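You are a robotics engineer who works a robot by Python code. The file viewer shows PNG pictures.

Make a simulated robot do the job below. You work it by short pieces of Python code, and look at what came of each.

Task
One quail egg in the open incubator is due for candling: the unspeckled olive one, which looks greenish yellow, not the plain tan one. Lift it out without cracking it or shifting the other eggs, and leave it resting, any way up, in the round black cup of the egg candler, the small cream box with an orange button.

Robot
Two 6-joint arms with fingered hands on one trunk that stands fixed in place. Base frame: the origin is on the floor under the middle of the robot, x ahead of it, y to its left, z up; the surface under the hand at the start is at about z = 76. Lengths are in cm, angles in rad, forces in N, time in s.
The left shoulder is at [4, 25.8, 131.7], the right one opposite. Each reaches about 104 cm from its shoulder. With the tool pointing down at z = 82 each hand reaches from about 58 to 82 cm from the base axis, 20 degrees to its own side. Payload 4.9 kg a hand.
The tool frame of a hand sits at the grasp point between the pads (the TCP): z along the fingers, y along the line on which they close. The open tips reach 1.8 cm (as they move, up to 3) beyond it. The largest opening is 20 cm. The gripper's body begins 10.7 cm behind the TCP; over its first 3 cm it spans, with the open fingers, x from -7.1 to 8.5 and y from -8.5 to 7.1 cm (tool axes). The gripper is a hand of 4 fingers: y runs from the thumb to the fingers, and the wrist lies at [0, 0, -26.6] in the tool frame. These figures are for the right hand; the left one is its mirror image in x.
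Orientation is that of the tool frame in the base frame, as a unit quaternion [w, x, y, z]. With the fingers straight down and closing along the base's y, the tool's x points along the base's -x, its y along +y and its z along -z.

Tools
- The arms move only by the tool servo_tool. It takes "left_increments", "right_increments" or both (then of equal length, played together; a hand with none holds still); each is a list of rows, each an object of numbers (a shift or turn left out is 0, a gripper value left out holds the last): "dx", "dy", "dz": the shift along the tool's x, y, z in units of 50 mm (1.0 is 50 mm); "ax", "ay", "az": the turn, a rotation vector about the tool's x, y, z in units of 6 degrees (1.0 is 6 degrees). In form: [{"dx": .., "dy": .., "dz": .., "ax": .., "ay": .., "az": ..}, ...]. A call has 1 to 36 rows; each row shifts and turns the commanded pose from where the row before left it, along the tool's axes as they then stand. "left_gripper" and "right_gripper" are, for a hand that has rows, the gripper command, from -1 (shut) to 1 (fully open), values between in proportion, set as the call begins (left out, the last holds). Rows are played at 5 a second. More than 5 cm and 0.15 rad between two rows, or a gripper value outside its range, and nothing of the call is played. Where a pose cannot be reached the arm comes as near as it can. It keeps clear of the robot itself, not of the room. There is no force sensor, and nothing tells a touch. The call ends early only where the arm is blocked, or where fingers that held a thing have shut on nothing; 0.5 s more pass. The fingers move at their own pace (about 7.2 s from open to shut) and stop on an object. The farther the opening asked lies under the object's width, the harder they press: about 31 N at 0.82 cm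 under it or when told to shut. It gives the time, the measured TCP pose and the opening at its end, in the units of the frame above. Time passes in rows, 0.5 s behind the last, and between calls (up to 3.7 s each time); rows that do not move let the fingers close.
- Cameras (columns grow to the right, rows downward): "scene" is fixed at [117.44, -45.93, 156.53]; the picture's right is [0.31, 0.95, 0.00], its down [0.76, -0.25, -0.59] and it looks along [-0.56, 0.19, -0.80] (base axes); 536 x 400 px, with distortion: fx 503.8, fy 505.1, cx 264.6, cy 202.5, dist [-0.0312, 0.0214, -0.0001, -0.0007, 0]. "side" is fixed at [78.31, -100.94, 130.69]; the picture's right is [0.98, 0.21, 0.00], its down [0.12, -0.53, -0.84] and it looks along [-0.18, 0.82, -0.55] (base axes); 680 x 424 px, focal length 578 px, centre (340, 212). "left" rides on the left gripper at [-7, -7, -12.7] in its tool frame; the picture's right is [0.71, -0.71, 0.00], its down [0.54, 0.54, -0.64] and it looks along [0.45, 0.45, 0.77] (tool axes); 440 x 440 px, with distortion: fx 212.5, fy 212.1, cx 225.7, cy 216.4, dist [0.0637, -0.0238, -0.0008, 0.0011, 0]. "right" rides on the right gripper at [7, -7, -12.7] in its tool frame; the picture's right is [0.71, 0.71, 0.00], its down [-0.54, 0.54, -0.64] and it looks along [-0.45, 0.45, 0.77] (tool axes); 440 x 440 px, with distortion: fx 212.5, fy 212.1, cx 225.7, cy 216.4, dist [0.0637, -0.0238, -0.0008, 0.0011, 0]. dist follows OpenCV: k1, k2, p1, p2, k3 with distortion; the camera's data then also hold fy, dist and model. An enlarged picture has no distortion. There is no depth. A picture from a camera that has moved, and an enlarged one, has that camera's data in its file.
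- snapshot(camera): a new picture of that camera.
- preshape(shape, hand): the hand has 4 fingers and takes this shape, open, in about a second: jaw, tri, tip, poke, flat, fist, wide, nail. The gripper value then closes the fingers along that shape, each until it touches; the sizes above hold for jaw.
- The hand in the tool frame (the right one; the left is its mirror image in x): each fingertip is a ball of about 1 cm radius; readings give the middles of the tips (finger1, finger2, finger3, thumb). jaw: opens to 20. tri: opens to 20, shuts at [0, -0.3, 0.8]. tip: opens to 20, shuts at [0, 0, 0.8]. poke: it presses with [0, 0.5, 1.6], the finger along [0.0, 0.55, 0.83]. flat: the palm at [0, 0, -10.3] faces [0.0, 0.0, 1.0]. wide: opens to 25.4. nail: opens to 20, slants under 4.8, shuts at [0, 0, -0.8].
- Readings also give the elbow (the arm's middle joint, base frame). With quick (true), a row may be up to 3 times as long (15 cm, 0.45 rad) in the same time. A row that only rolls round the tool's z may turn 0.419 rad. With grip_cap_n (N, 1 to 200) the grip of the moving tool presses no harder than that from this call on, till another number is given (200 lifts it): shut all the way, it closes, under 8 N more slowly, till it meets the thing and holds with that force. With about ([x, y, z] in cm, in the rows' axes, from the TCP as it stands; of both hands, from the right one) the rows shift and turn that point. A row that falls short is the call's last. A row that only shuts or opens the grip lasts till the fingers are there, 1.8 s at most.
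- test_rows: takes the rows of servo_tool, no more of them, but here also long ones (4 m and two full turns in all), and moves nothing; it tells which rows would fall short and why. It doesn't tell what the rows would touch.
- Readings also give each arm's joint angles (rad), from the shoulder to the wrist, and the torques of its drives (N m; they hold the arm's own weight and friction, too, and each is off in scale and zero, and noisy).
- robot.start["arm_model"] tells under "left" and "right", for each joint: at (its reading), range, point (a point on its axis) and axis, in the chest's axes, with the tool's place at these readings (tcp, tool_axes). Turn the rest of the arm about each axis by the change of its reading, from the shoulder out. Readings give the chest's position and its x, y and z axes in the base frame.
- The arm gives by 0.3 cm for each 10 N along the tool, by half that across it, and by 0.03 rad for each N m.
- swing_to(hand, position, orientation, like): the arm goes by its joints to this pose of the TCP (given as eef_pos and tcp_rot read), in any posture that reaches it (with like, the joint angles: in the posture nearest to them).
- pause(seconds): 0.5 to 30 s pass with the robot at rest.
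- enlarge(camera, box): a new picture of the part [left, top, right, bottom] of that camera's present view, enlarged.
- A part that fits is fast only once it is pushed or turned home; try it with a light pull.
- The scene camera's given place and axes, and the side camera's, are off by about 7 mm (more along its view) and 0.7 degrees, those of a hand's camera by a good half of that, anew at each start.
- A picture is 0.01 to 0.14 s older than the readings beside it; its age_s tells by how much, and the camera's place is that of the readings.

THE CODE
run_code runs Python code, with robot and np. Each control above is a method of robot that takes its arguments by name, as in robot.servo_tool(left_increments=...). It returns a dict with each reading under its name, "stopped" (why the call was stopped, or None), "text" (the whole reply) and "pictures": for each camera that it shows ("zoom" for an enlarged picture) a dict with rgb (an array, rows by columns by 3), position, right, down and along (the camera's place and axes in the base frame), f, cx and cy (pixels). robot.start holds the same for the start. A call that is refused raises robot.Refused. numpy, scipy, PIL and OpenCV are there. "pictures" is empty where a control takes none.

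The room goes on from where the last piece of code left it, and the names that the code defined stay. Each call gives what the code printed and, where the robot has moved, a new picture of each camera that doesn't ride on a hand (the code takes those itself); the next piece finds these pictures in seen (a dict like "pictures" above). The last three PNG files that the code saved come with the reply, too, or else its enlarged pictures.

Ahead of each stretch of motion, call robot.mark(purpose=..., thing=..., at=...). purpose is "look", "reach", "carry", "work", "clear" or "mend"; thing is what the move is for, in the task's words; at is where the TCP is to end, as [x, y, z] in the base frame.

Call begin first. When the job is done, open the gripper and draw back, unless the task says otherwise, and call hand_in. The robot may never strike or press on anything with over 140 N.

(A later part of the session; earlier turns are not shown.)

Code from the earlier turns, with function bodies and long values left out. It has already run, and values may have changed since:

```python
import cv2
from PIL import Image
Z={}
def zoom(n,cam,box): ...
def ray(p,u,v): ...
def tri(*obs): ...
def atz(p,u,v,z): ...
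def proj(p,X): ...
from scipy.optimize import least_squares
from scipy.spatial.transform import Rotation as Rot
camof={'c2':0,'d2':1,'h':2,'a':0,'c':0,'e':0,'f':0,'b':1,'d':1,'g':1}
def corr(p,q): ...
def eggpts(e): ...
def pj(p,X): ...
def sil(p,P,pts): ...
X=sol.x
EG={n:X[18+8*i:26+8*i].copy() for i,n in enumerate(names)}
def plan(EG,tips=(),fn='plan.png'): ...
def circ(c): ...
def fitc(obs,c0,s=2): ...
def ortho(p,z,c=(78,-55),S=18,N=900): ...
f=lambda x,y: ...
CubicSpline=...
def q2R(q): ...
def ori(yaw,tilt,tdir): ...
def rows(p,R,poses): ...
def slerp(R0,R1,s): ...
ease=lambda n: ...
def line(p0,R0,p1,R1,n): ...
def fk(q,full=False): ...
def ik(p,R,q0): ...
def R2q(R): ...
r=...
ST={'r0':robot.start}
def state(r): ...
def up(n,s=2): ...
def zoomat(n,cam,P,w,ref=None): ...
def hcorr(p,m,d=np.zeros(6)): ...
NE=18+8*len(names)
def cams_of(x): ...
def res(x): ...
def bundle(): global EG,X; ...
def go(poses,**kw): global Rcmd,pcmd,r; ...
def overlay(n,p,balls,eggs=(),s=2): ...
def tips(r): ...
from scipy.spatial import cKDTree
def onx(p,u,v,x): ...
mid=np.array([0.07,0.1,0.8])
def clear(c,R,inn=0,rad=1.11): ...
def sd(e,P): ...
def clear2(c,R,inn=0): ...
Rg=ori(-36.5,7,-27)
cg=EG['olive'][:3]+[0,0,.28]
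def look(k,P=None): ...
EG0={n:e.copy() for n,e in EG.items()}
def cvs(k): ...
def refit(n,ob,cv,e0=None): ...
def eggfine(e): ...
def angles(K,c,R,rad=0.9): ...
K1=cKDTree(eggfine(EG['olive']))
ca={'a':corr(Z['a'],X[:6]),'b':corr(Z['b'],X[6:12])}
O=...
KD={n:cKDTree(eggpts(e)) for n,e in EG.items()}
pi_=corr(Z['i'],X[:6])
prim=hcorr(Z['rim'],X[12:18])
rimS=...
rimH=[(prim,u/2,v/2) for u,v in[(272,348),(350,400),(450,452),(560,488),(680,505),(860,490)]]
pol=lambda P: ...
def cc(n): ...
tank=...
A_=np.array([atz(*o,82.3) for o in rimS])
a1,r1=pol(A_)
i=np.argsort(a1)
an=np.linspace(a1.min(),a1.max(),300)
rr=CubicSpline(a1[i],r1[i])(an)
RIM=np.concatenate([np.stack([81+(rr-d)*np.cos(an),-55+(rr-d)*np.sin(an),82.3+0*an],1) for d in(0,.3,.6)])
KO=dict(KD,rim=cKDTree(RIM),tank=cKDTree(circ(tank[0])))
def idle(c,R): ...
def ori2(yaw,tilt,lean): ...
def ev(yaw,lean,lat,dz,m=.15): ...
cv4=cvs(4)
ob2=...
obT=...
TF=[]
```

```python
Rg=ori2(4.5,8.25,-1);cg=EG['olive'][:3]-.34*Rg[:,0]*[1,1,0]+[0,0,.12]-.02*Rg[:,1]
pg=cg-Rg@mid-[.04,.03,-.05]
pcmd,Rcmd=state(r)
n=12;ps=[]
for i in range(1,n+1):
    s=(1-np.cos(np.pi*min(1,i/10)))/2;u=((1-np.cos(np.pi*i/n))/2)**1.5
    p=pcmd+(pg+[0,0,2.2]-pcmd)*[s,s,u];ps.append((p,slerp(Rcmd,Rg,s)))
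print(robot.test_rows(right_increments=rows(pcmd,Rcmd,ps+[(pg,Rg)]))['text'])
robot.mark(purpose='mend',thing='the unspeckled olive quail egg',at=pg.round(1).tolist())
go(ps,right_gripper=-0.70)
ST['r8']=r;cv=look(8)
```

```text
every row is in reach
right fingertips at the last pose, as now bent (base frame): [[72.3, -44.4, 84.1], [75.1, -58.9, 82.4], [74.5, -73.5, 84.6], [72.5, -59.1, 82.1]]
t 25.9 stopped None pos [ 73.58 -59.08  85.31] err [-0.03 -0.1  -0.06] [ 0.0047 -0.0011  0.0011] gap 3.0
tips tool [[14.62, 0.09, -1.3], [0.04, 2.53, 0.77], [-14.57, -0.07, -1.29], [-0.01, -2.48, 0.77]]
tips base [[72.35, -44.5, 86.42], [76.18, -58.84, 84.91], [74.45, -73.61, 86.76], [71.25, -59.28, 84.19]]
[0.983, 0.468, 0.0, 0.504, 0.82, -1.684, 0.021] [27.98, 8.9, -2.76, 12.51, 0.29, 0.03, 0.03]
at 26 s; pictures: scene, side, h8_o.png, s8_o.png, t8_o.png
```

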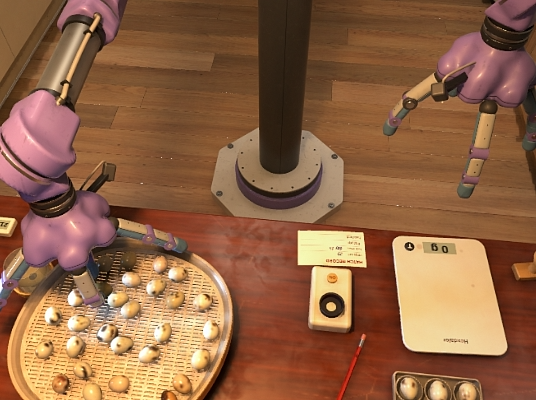

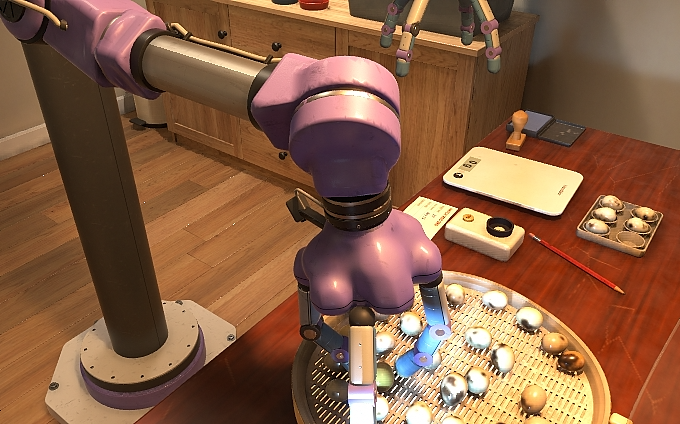

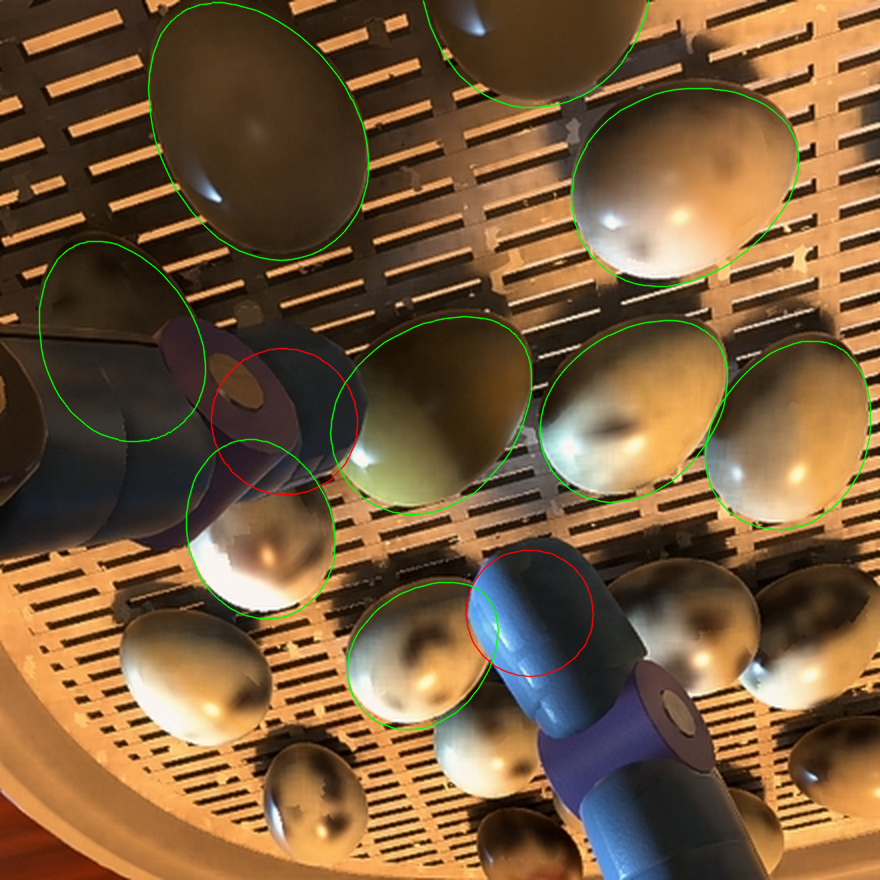

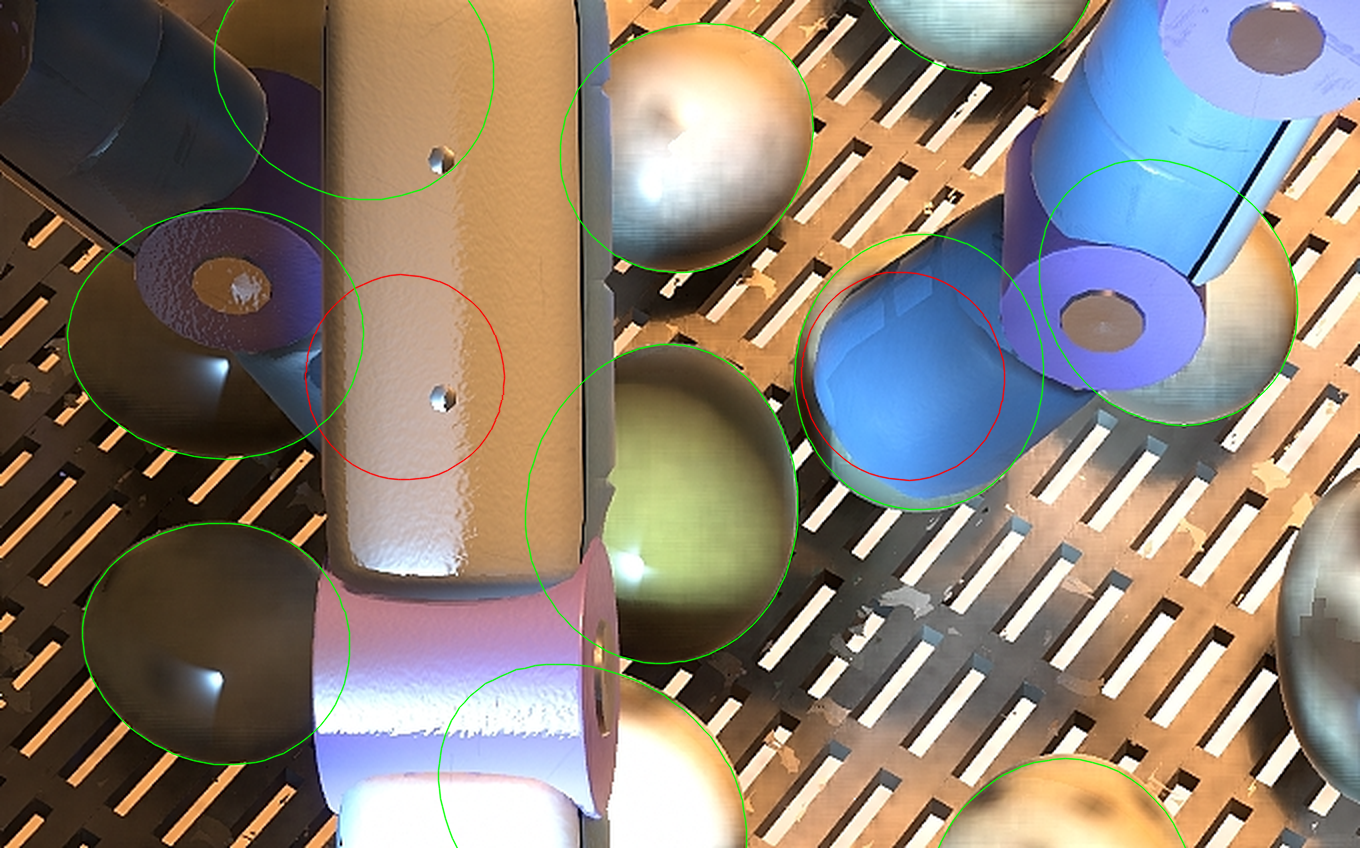

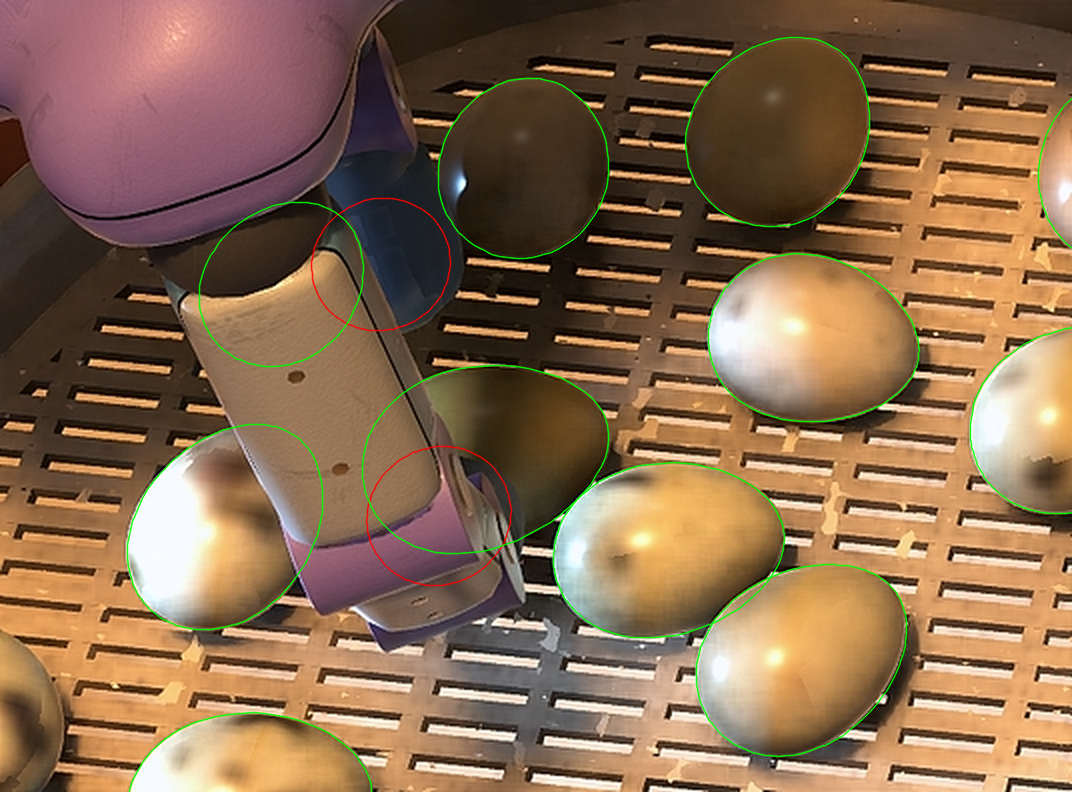

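```python
def hcal(n,ob):
    s=least_squares(lambda d:np.concatenate([sil(hcorr(Z[n],X[12:18],d),eggpts(EG[e]),(np.array(p)+.5)/2-.5) for e,p in ob.items()]+[d/np.array([.1]*3+[.004]*3)]),np.zeros(6));print(s.x.round(3));return hcorr(Z[n],X[12:18],s.x)
cv['h8']=hcal('h8',{'pink':[(570,190),(610,108),(700,79),(780,108),(797,150),(750,240),(660,279),(590,252)],'w1':[(540,420),(580,348),(665,313),(726,365),(690,458),(610,495),(555,468)],'br':[(262,612),(205,580),(325,570)],'w2':[(815,333),(869,410),(785,523),(715,490)],'olive':[(465,309),(531,375),(490,468),(410,508),(390,332)],'tan':[(280,254),(368,160),(147,85)]})
ob2={'s8':[(813,380),(835,312),(832,462),(870,487),(922,498)],'h8':[(470,590),(490,553),(535,537),(570,548),(468,615)]}
obT={'t8':[(400,333),(440,315),(460,285),(461,250)],'h8':[(280,323),(330,342),(360,378),(367,410),(352,452),(318,485)]}
TF=[]
for ob,t in zip((ob2,obT),tips(r)[[1,3]]):
    s=least_squares(lambda c:np.concatenate([sil(cv[v],eggpts([*c,0,0,1.11,1.11,0]),(np.array(p)+.5)/2-.5) for v,p in ob.items()]),t);TF.append(s.x)
print(np.round(TF,2),'mid minus wanted',(np.mean(TF,0)-cg-[0,0,2.2]).round(2),np.linalg.norm(TF[0]-TF[1]))
```

```text
[ 0.034 -0.022  0.03  -0.001 -0.003 -0.   ]
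[[ 76.39 -58.83  84.79]
 [ 71.21 -59.21  84.13]] mid minus wanted [-0.05 -0.14 -0.09] 5.2271934463290375
at 26 s; pictures: none, as the robot has not moved
```

```python
pg=pg+[.04,.11,.06]
go(line(pcmd,Rcmd,pg,Rg,10))
ST['r9']=r;cv=look(9)
```

```text
t 28.2 stopped None pos [ 73.67 -58.89  83.18] err [ 0.02 -0.02 -0.05] [ 0.0033 -0.0026  0.001 ] gap 3.02
tips tool [[14.62, 0.09, -1.3], [0.04, 2.53, 0.77], [-14.57, -0.07, -1.29], [0.02, -2.35, 0.81]]
tips base [[72.44, -44.3, 84.27], [76.28, -58.65, 82.79], [74.53, -73.42, 84.65], [71.47, -59.06, 82.03]]
[1.019, 0.454, 0.0, 0.393, 0.761, -1.583, -0.038] [27.45, 6.94, -2.79, 11.37, 0.13, 0.16, -0.03]
at 28 s; pictures: scene, side, h9_o.png, s9_o.png, t9_o.png
```

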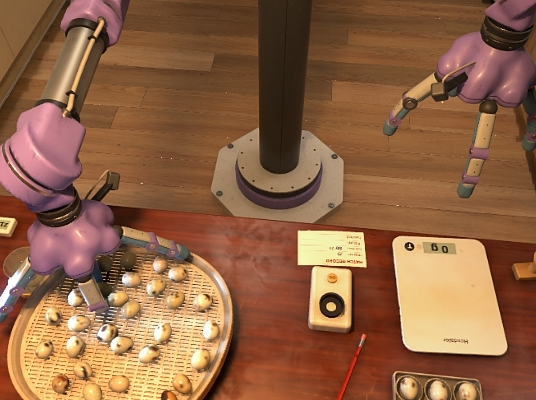

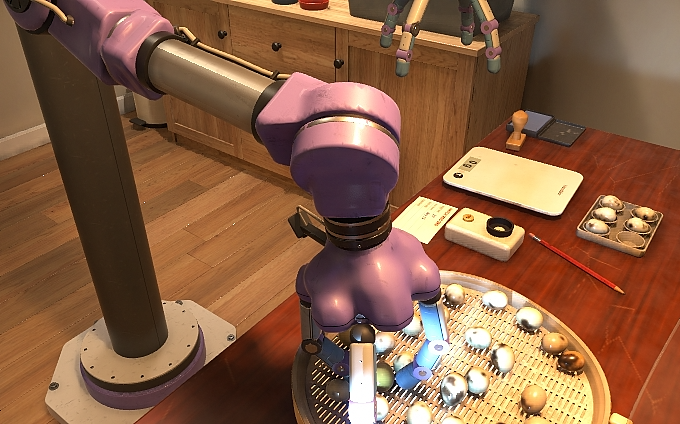

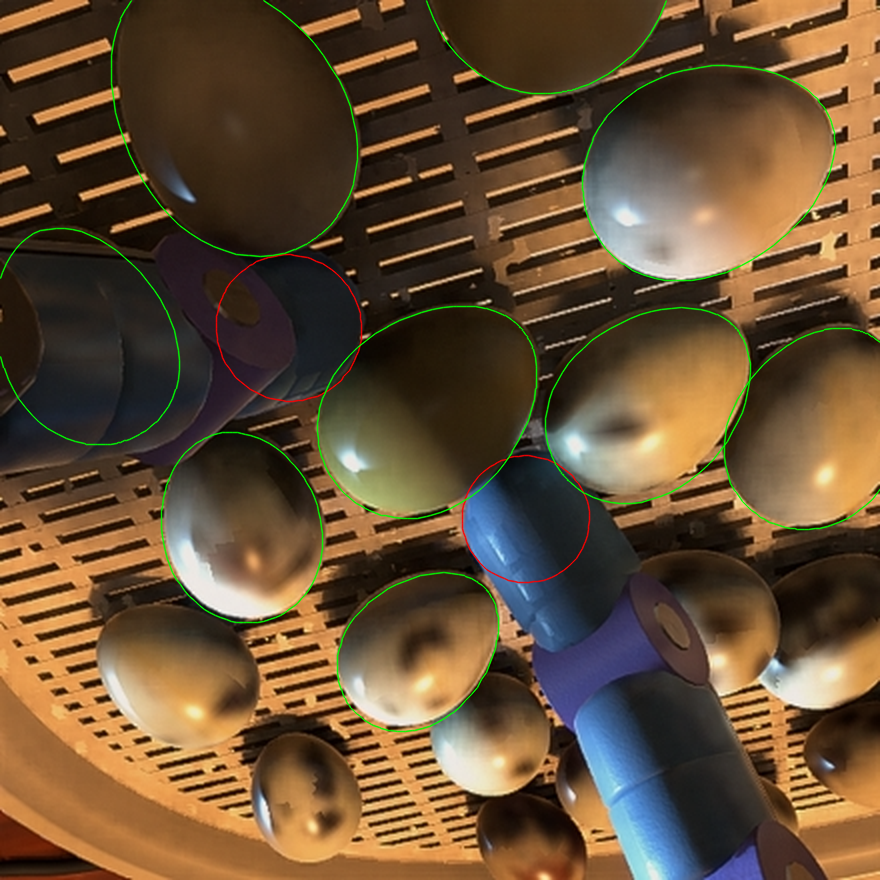

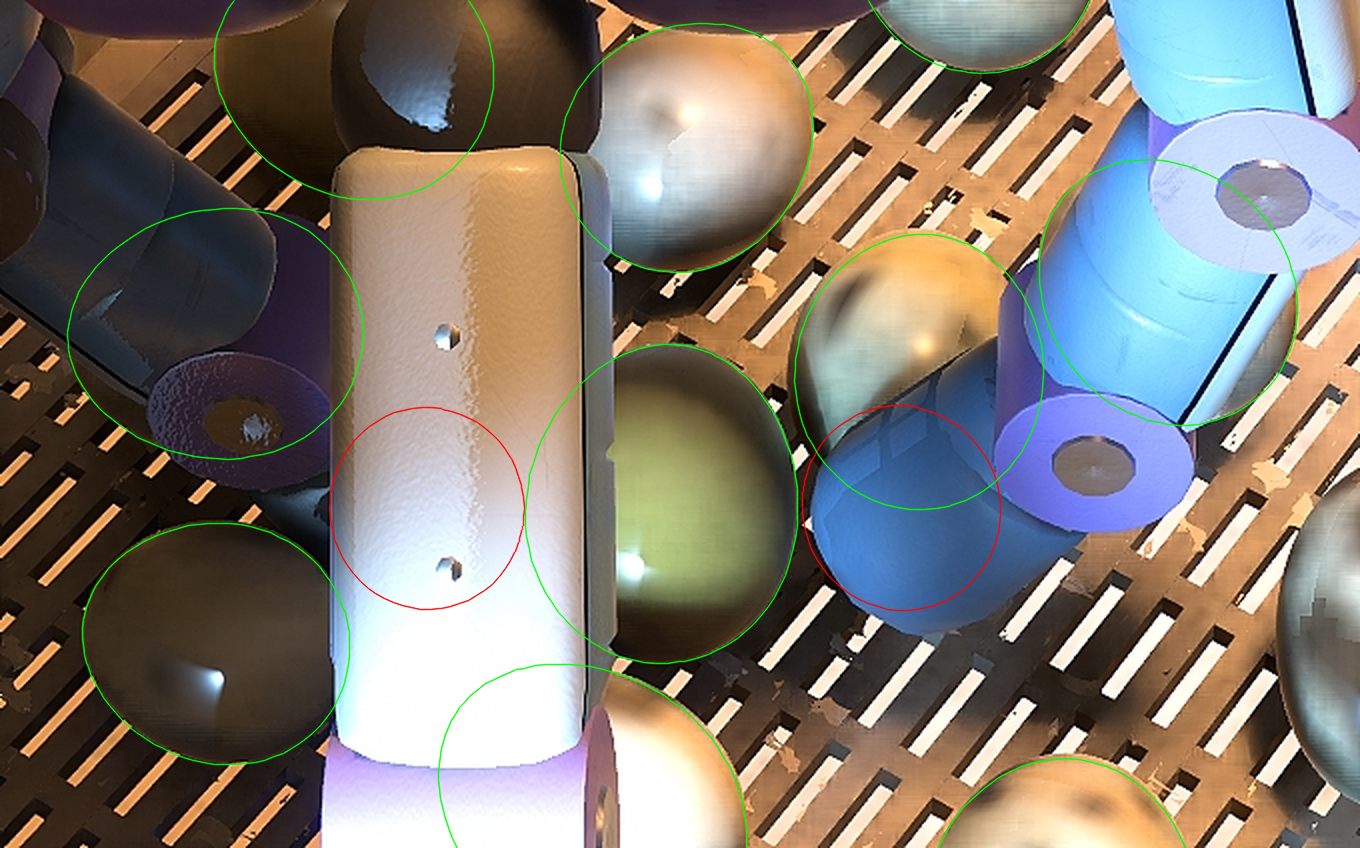

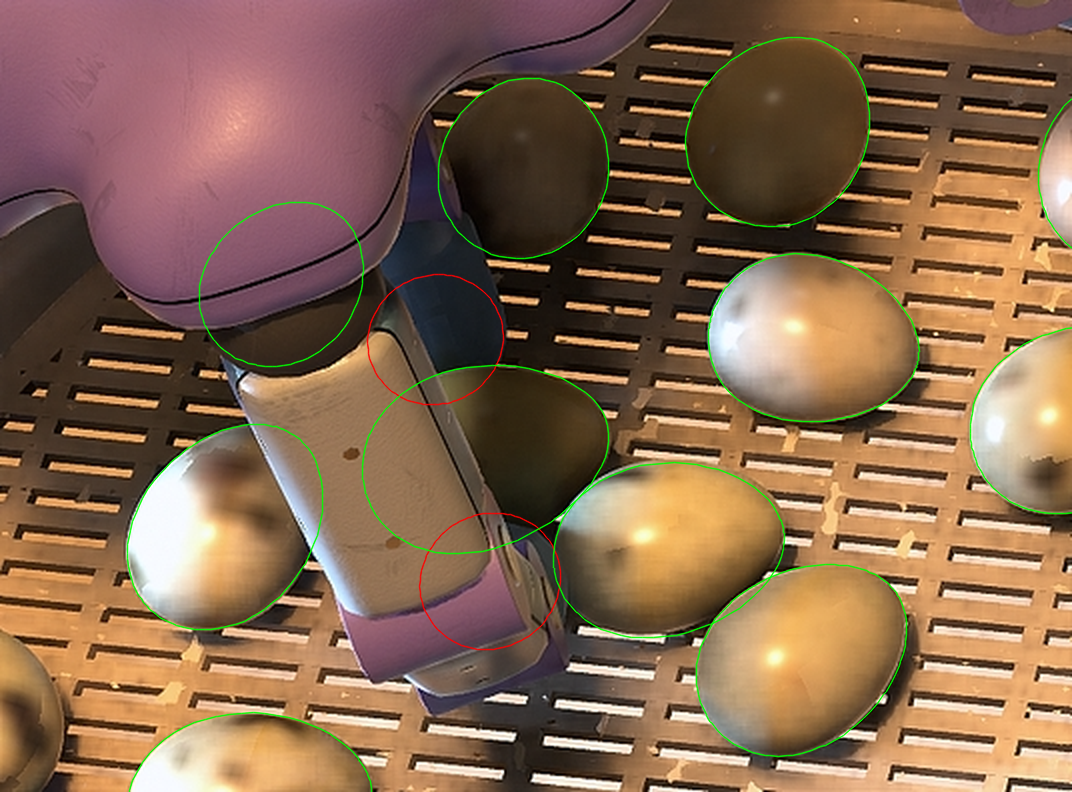

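```python
go([(pcmd,Rcmd)]*7,right_gripper=-1,grip_cap_n=3)
ST['r10']=r;cv=look(10)
```

```text
t 30.3 stopped None pos [ 73.65 -58.89  83.22] err [ 0.   -0.02 -0.01] [0.0032 0.0003 0.001 ] gap 2.01
tips tool [[13.21, 0.0, -0.29], [0.0, 2.19, 0.88], [-13.2, 0.06, -0.29], [-0.05, -2.11, 0.88]]
tips base [[72.59, -45.72, 83.32], [75.94, -58.72, 82.66], [74.68, -72.04, 83.7], [71.7, -59.11, 82.05]]
[1.023, 0.454, 0.0, 0.391, 0.761, -1.585, -0.038] [26.44, 6.87, -2.74, 11.92, 0.42, 0.2, -0.04]
at 30 s; pictures: scene, side, h10_o.png, s10_o.png, t10_o.png
```

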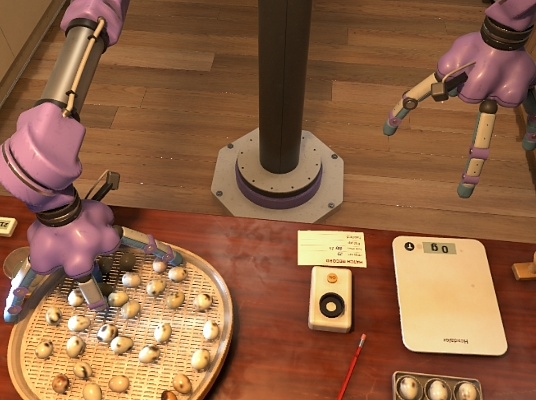

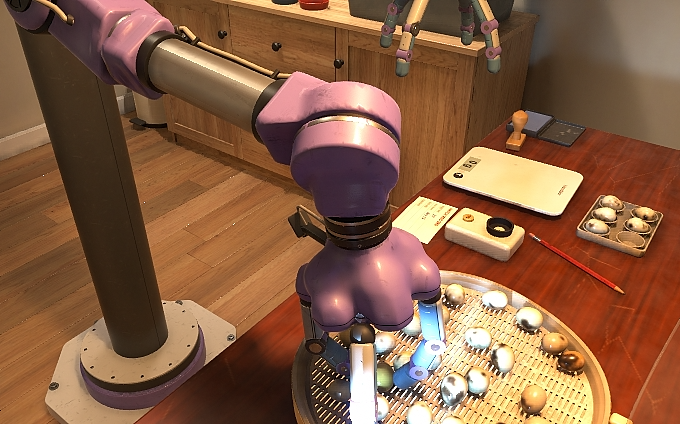

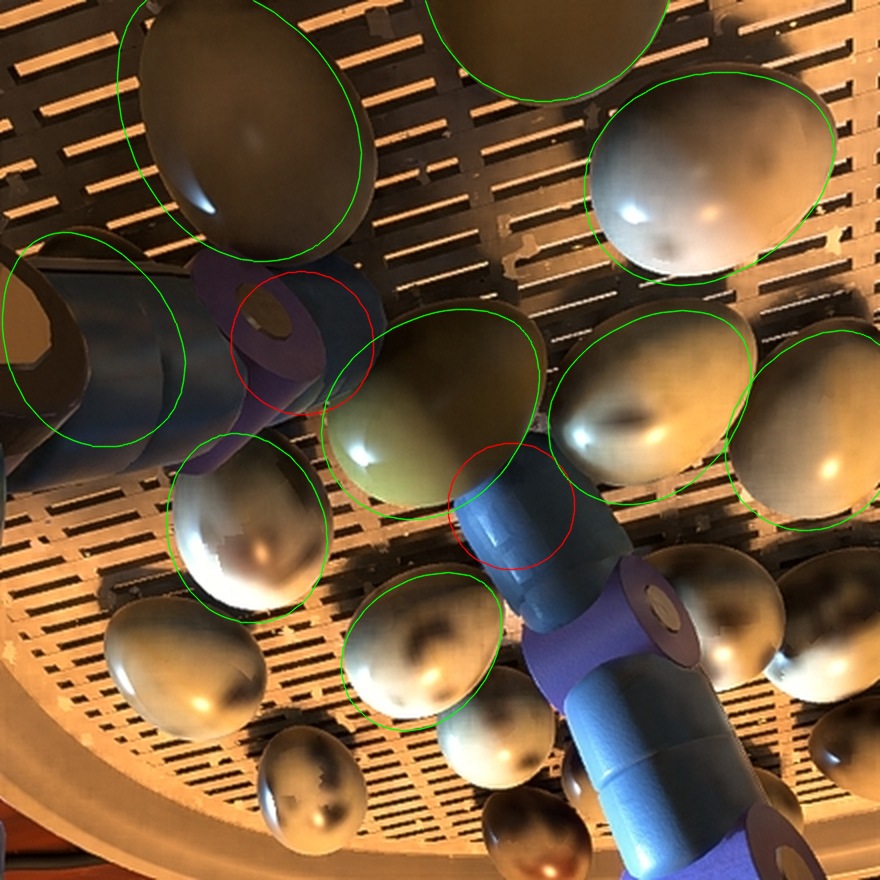

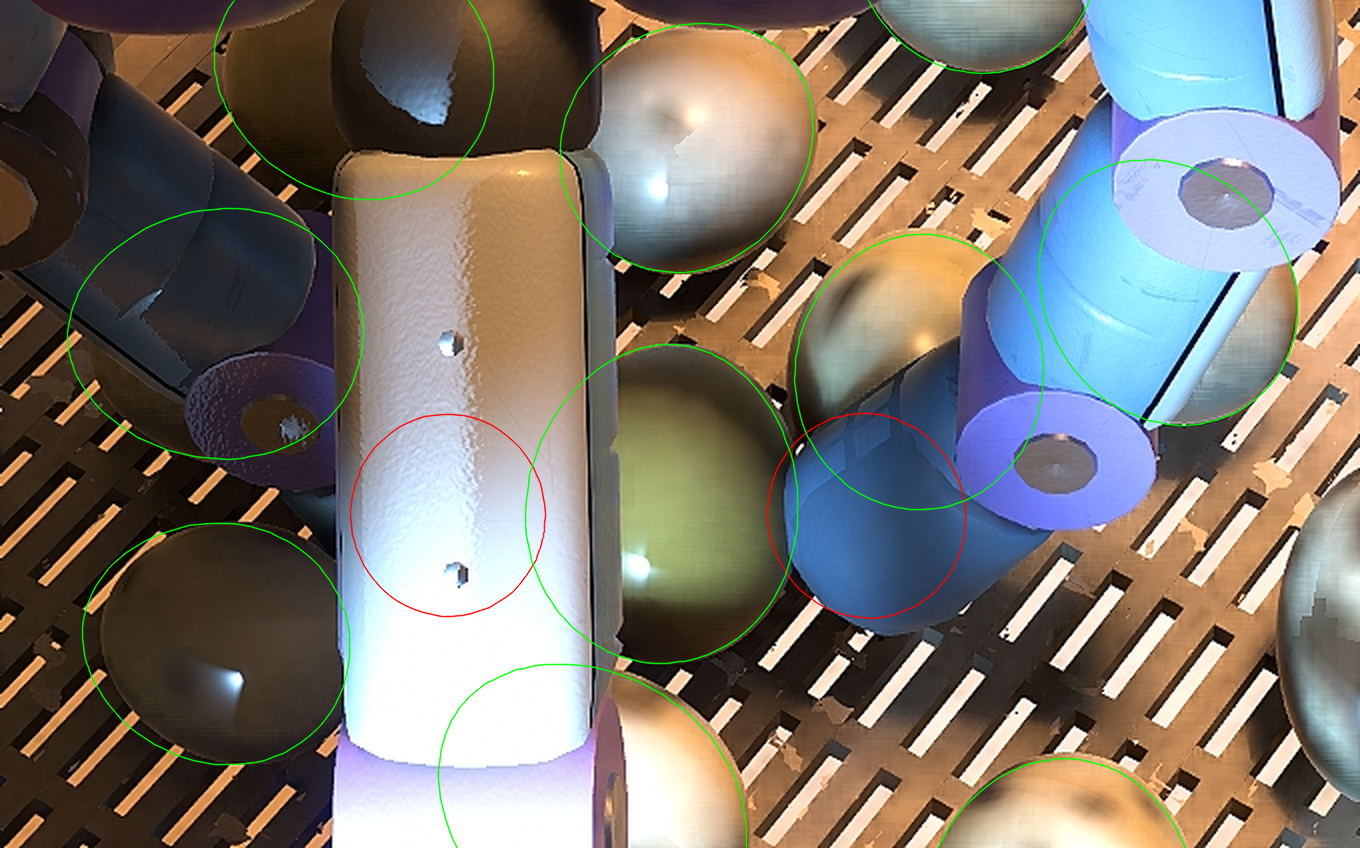

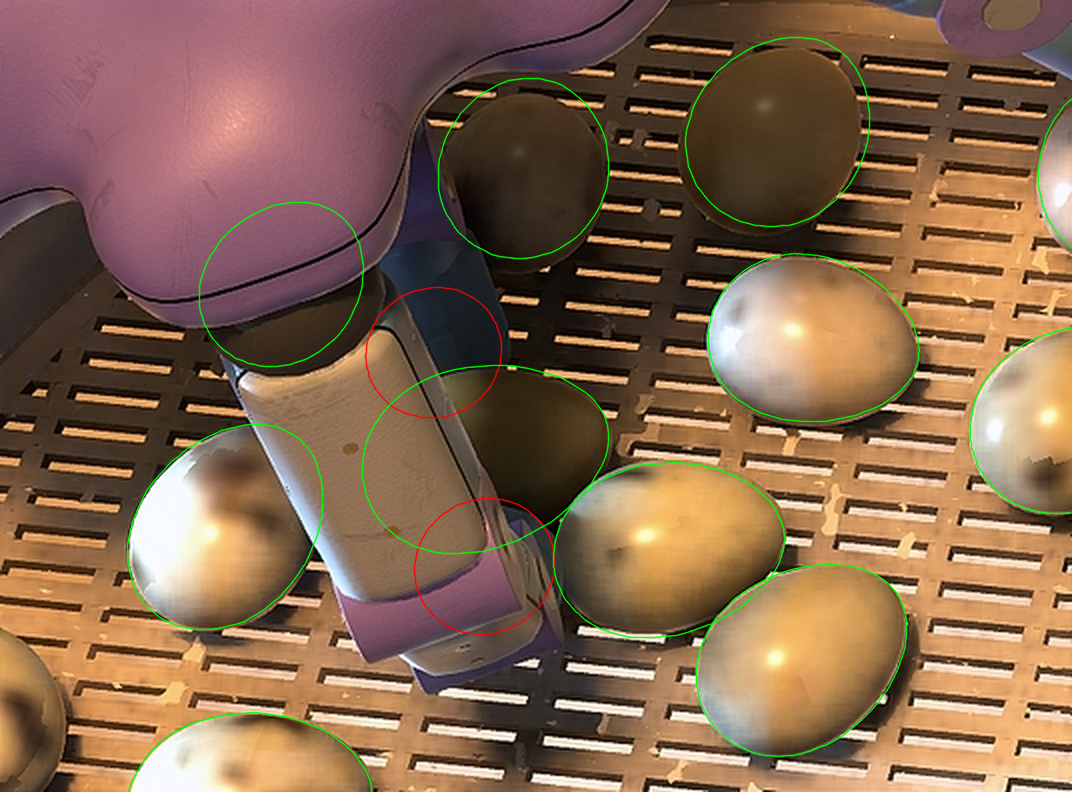

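```python
print(r['text'])
def flow(a,b,fn):
    g=[cv2.createCLAHE(3,(6,6)).apply(cv2.cvtColor(Z[n]['rgb'],cv2.COLOR_RGB2GRAY)) for n in(a,b)]
    im=np.stack([g[0],g[1],g[1]],2);Image.fromarray(im).resize((im.shape[1]*2,im.shape[0]*2),Image.LANCZOS).save(fn)
flow('t9','t10','f1.png');flow('s9','s10','f2.png')
Z['a2']=robot.enlarge(camera='scene',box=[0,220,240,400])['pictures']['zoom'];flow('a','a2','f3.png')
```

```text
time: 30.3
left_eef_pos: [73.69, 2.34, 98.84]
left_tcp_rot: [0.0, 0.232, 0.973, 0.0]
left_finger_gap: 19.97
left_shape: jaw
left_fingertips: [[-11.02, -0.02, 0.82], [-0.05, 10.99, 0.8], [10.95, -0.04, 0.83], [0.08, -10.95, 0.79]]
left_joint angles: [1.054, -0.353, 0.0, 0.782, 0.703, -2.361, 2.244]
left_joint torques: [24.5, -0.73, -1.8, 15.38, -0.12, 0.01, 0.16]
left_elbow: [36.14, 12.75, 117.22]
right_eef_pos: [73.65, -58.89, 83.22]
right_tcp_rot: [0.054, 0.677, 0.732, 0.048]
right_finger_gap: 2.01
right_shape: tip
right_fingertips: [[13.21, 0.0, -0.29], [0.0, 2.19, 0.88], [-13.2, 0.06, -0.29], [-0.05, -2.11, 0.88]]
right_joint angles: [1.023, 0.454, 0.0, 0.391, 0.761, -1.585, -0.038]
right_joint torques: [26.44, 6.87, -2.74, 11.92, 0.42, 0.2, -0.04]
right_elbow: [34.12, -42.19, 117.03]
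right joints allow a turn about the tool's z of: [2.967, -2.967]
chest position: [0.01, -0.03, 131.61]
chest axes: [[1.0, 0.0, 0.0001], [0.0, 1.0, -0.0001], [-0.0001, 0.0001, 1.0]]
at 30 s; pictures: f1.png, f2.png, f3.png
```

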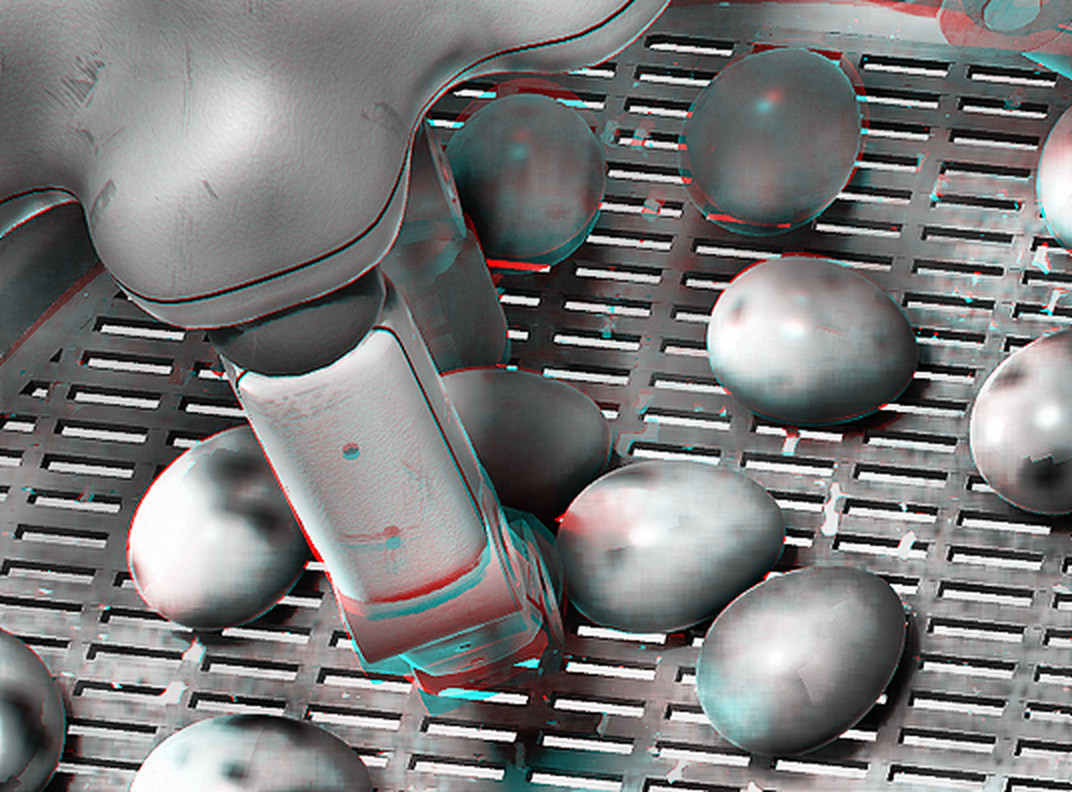

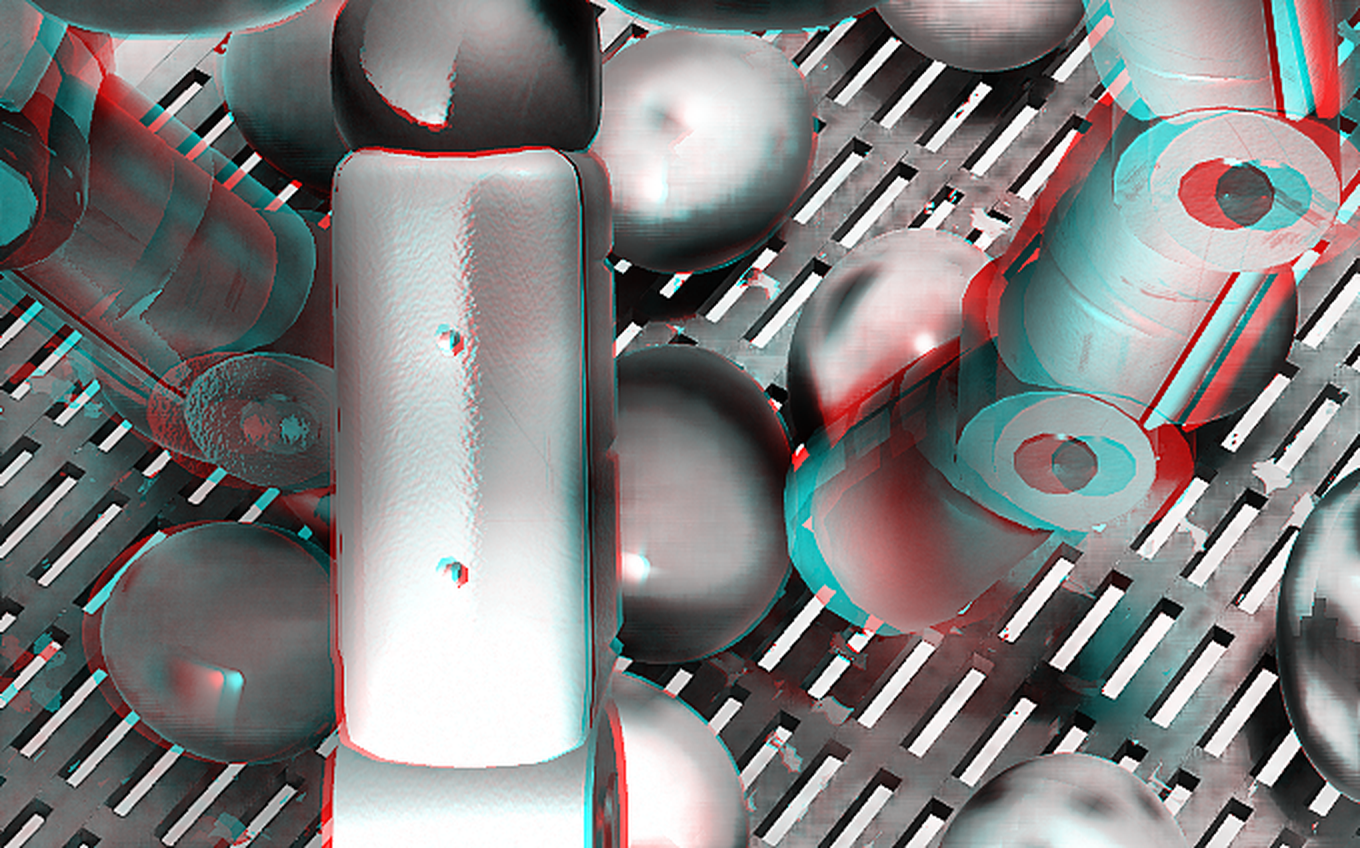

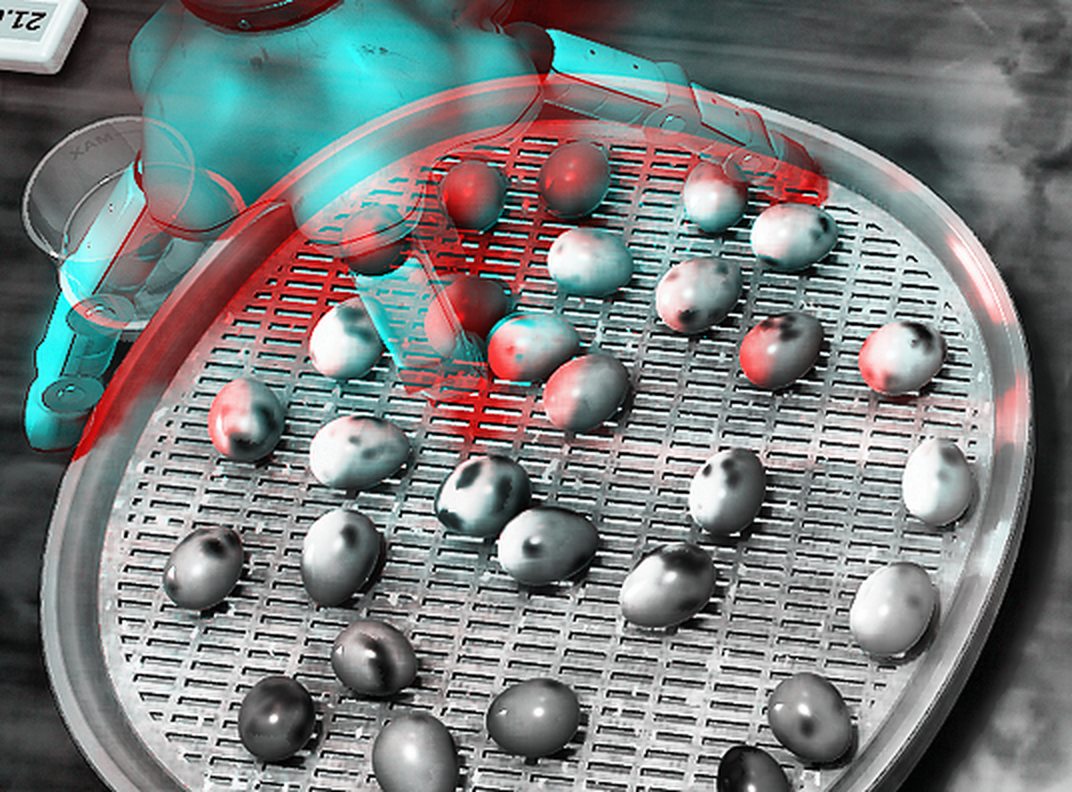

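```python
robot.mark(purpose='carry',thing='the unspeckled olive quail egg',at=[86.6,-23.4,82.2])
go(line(pcmd,Rcmd,pg+[0,0,.8],Rg,6))
ST['r11']=r;cv=look(11)
```

```text
t 31.8 stopped None pos [ 73.69 -58.67  83.95] err [ 0.04  0.2  -0.08] [ 0.0033 -0.0026  0.001 ] gap 2.02
tips tool [[13.21, 0.0, -0.29], [0.0, 2.19, 0.88], [-13.2, 0.06, -0.29], [-0.05, -2.11, 0.88]]
tips base [[72.63, -45.5, 84.05], [75.98, -58.5, 83.4], [74.72, -71.82, 84.43], [71.74, -58.89, 82.77]]
[0.991, 0.457, 0.0, 0.461, 0.792, -1.634, -0.003] [28.71, 8.46, -2.79, 12.7, 0.3, 0.0, -0.03]
at 32 s; pictures: scene, side, h11_o.png, s11_o.png, t11_o.png
```

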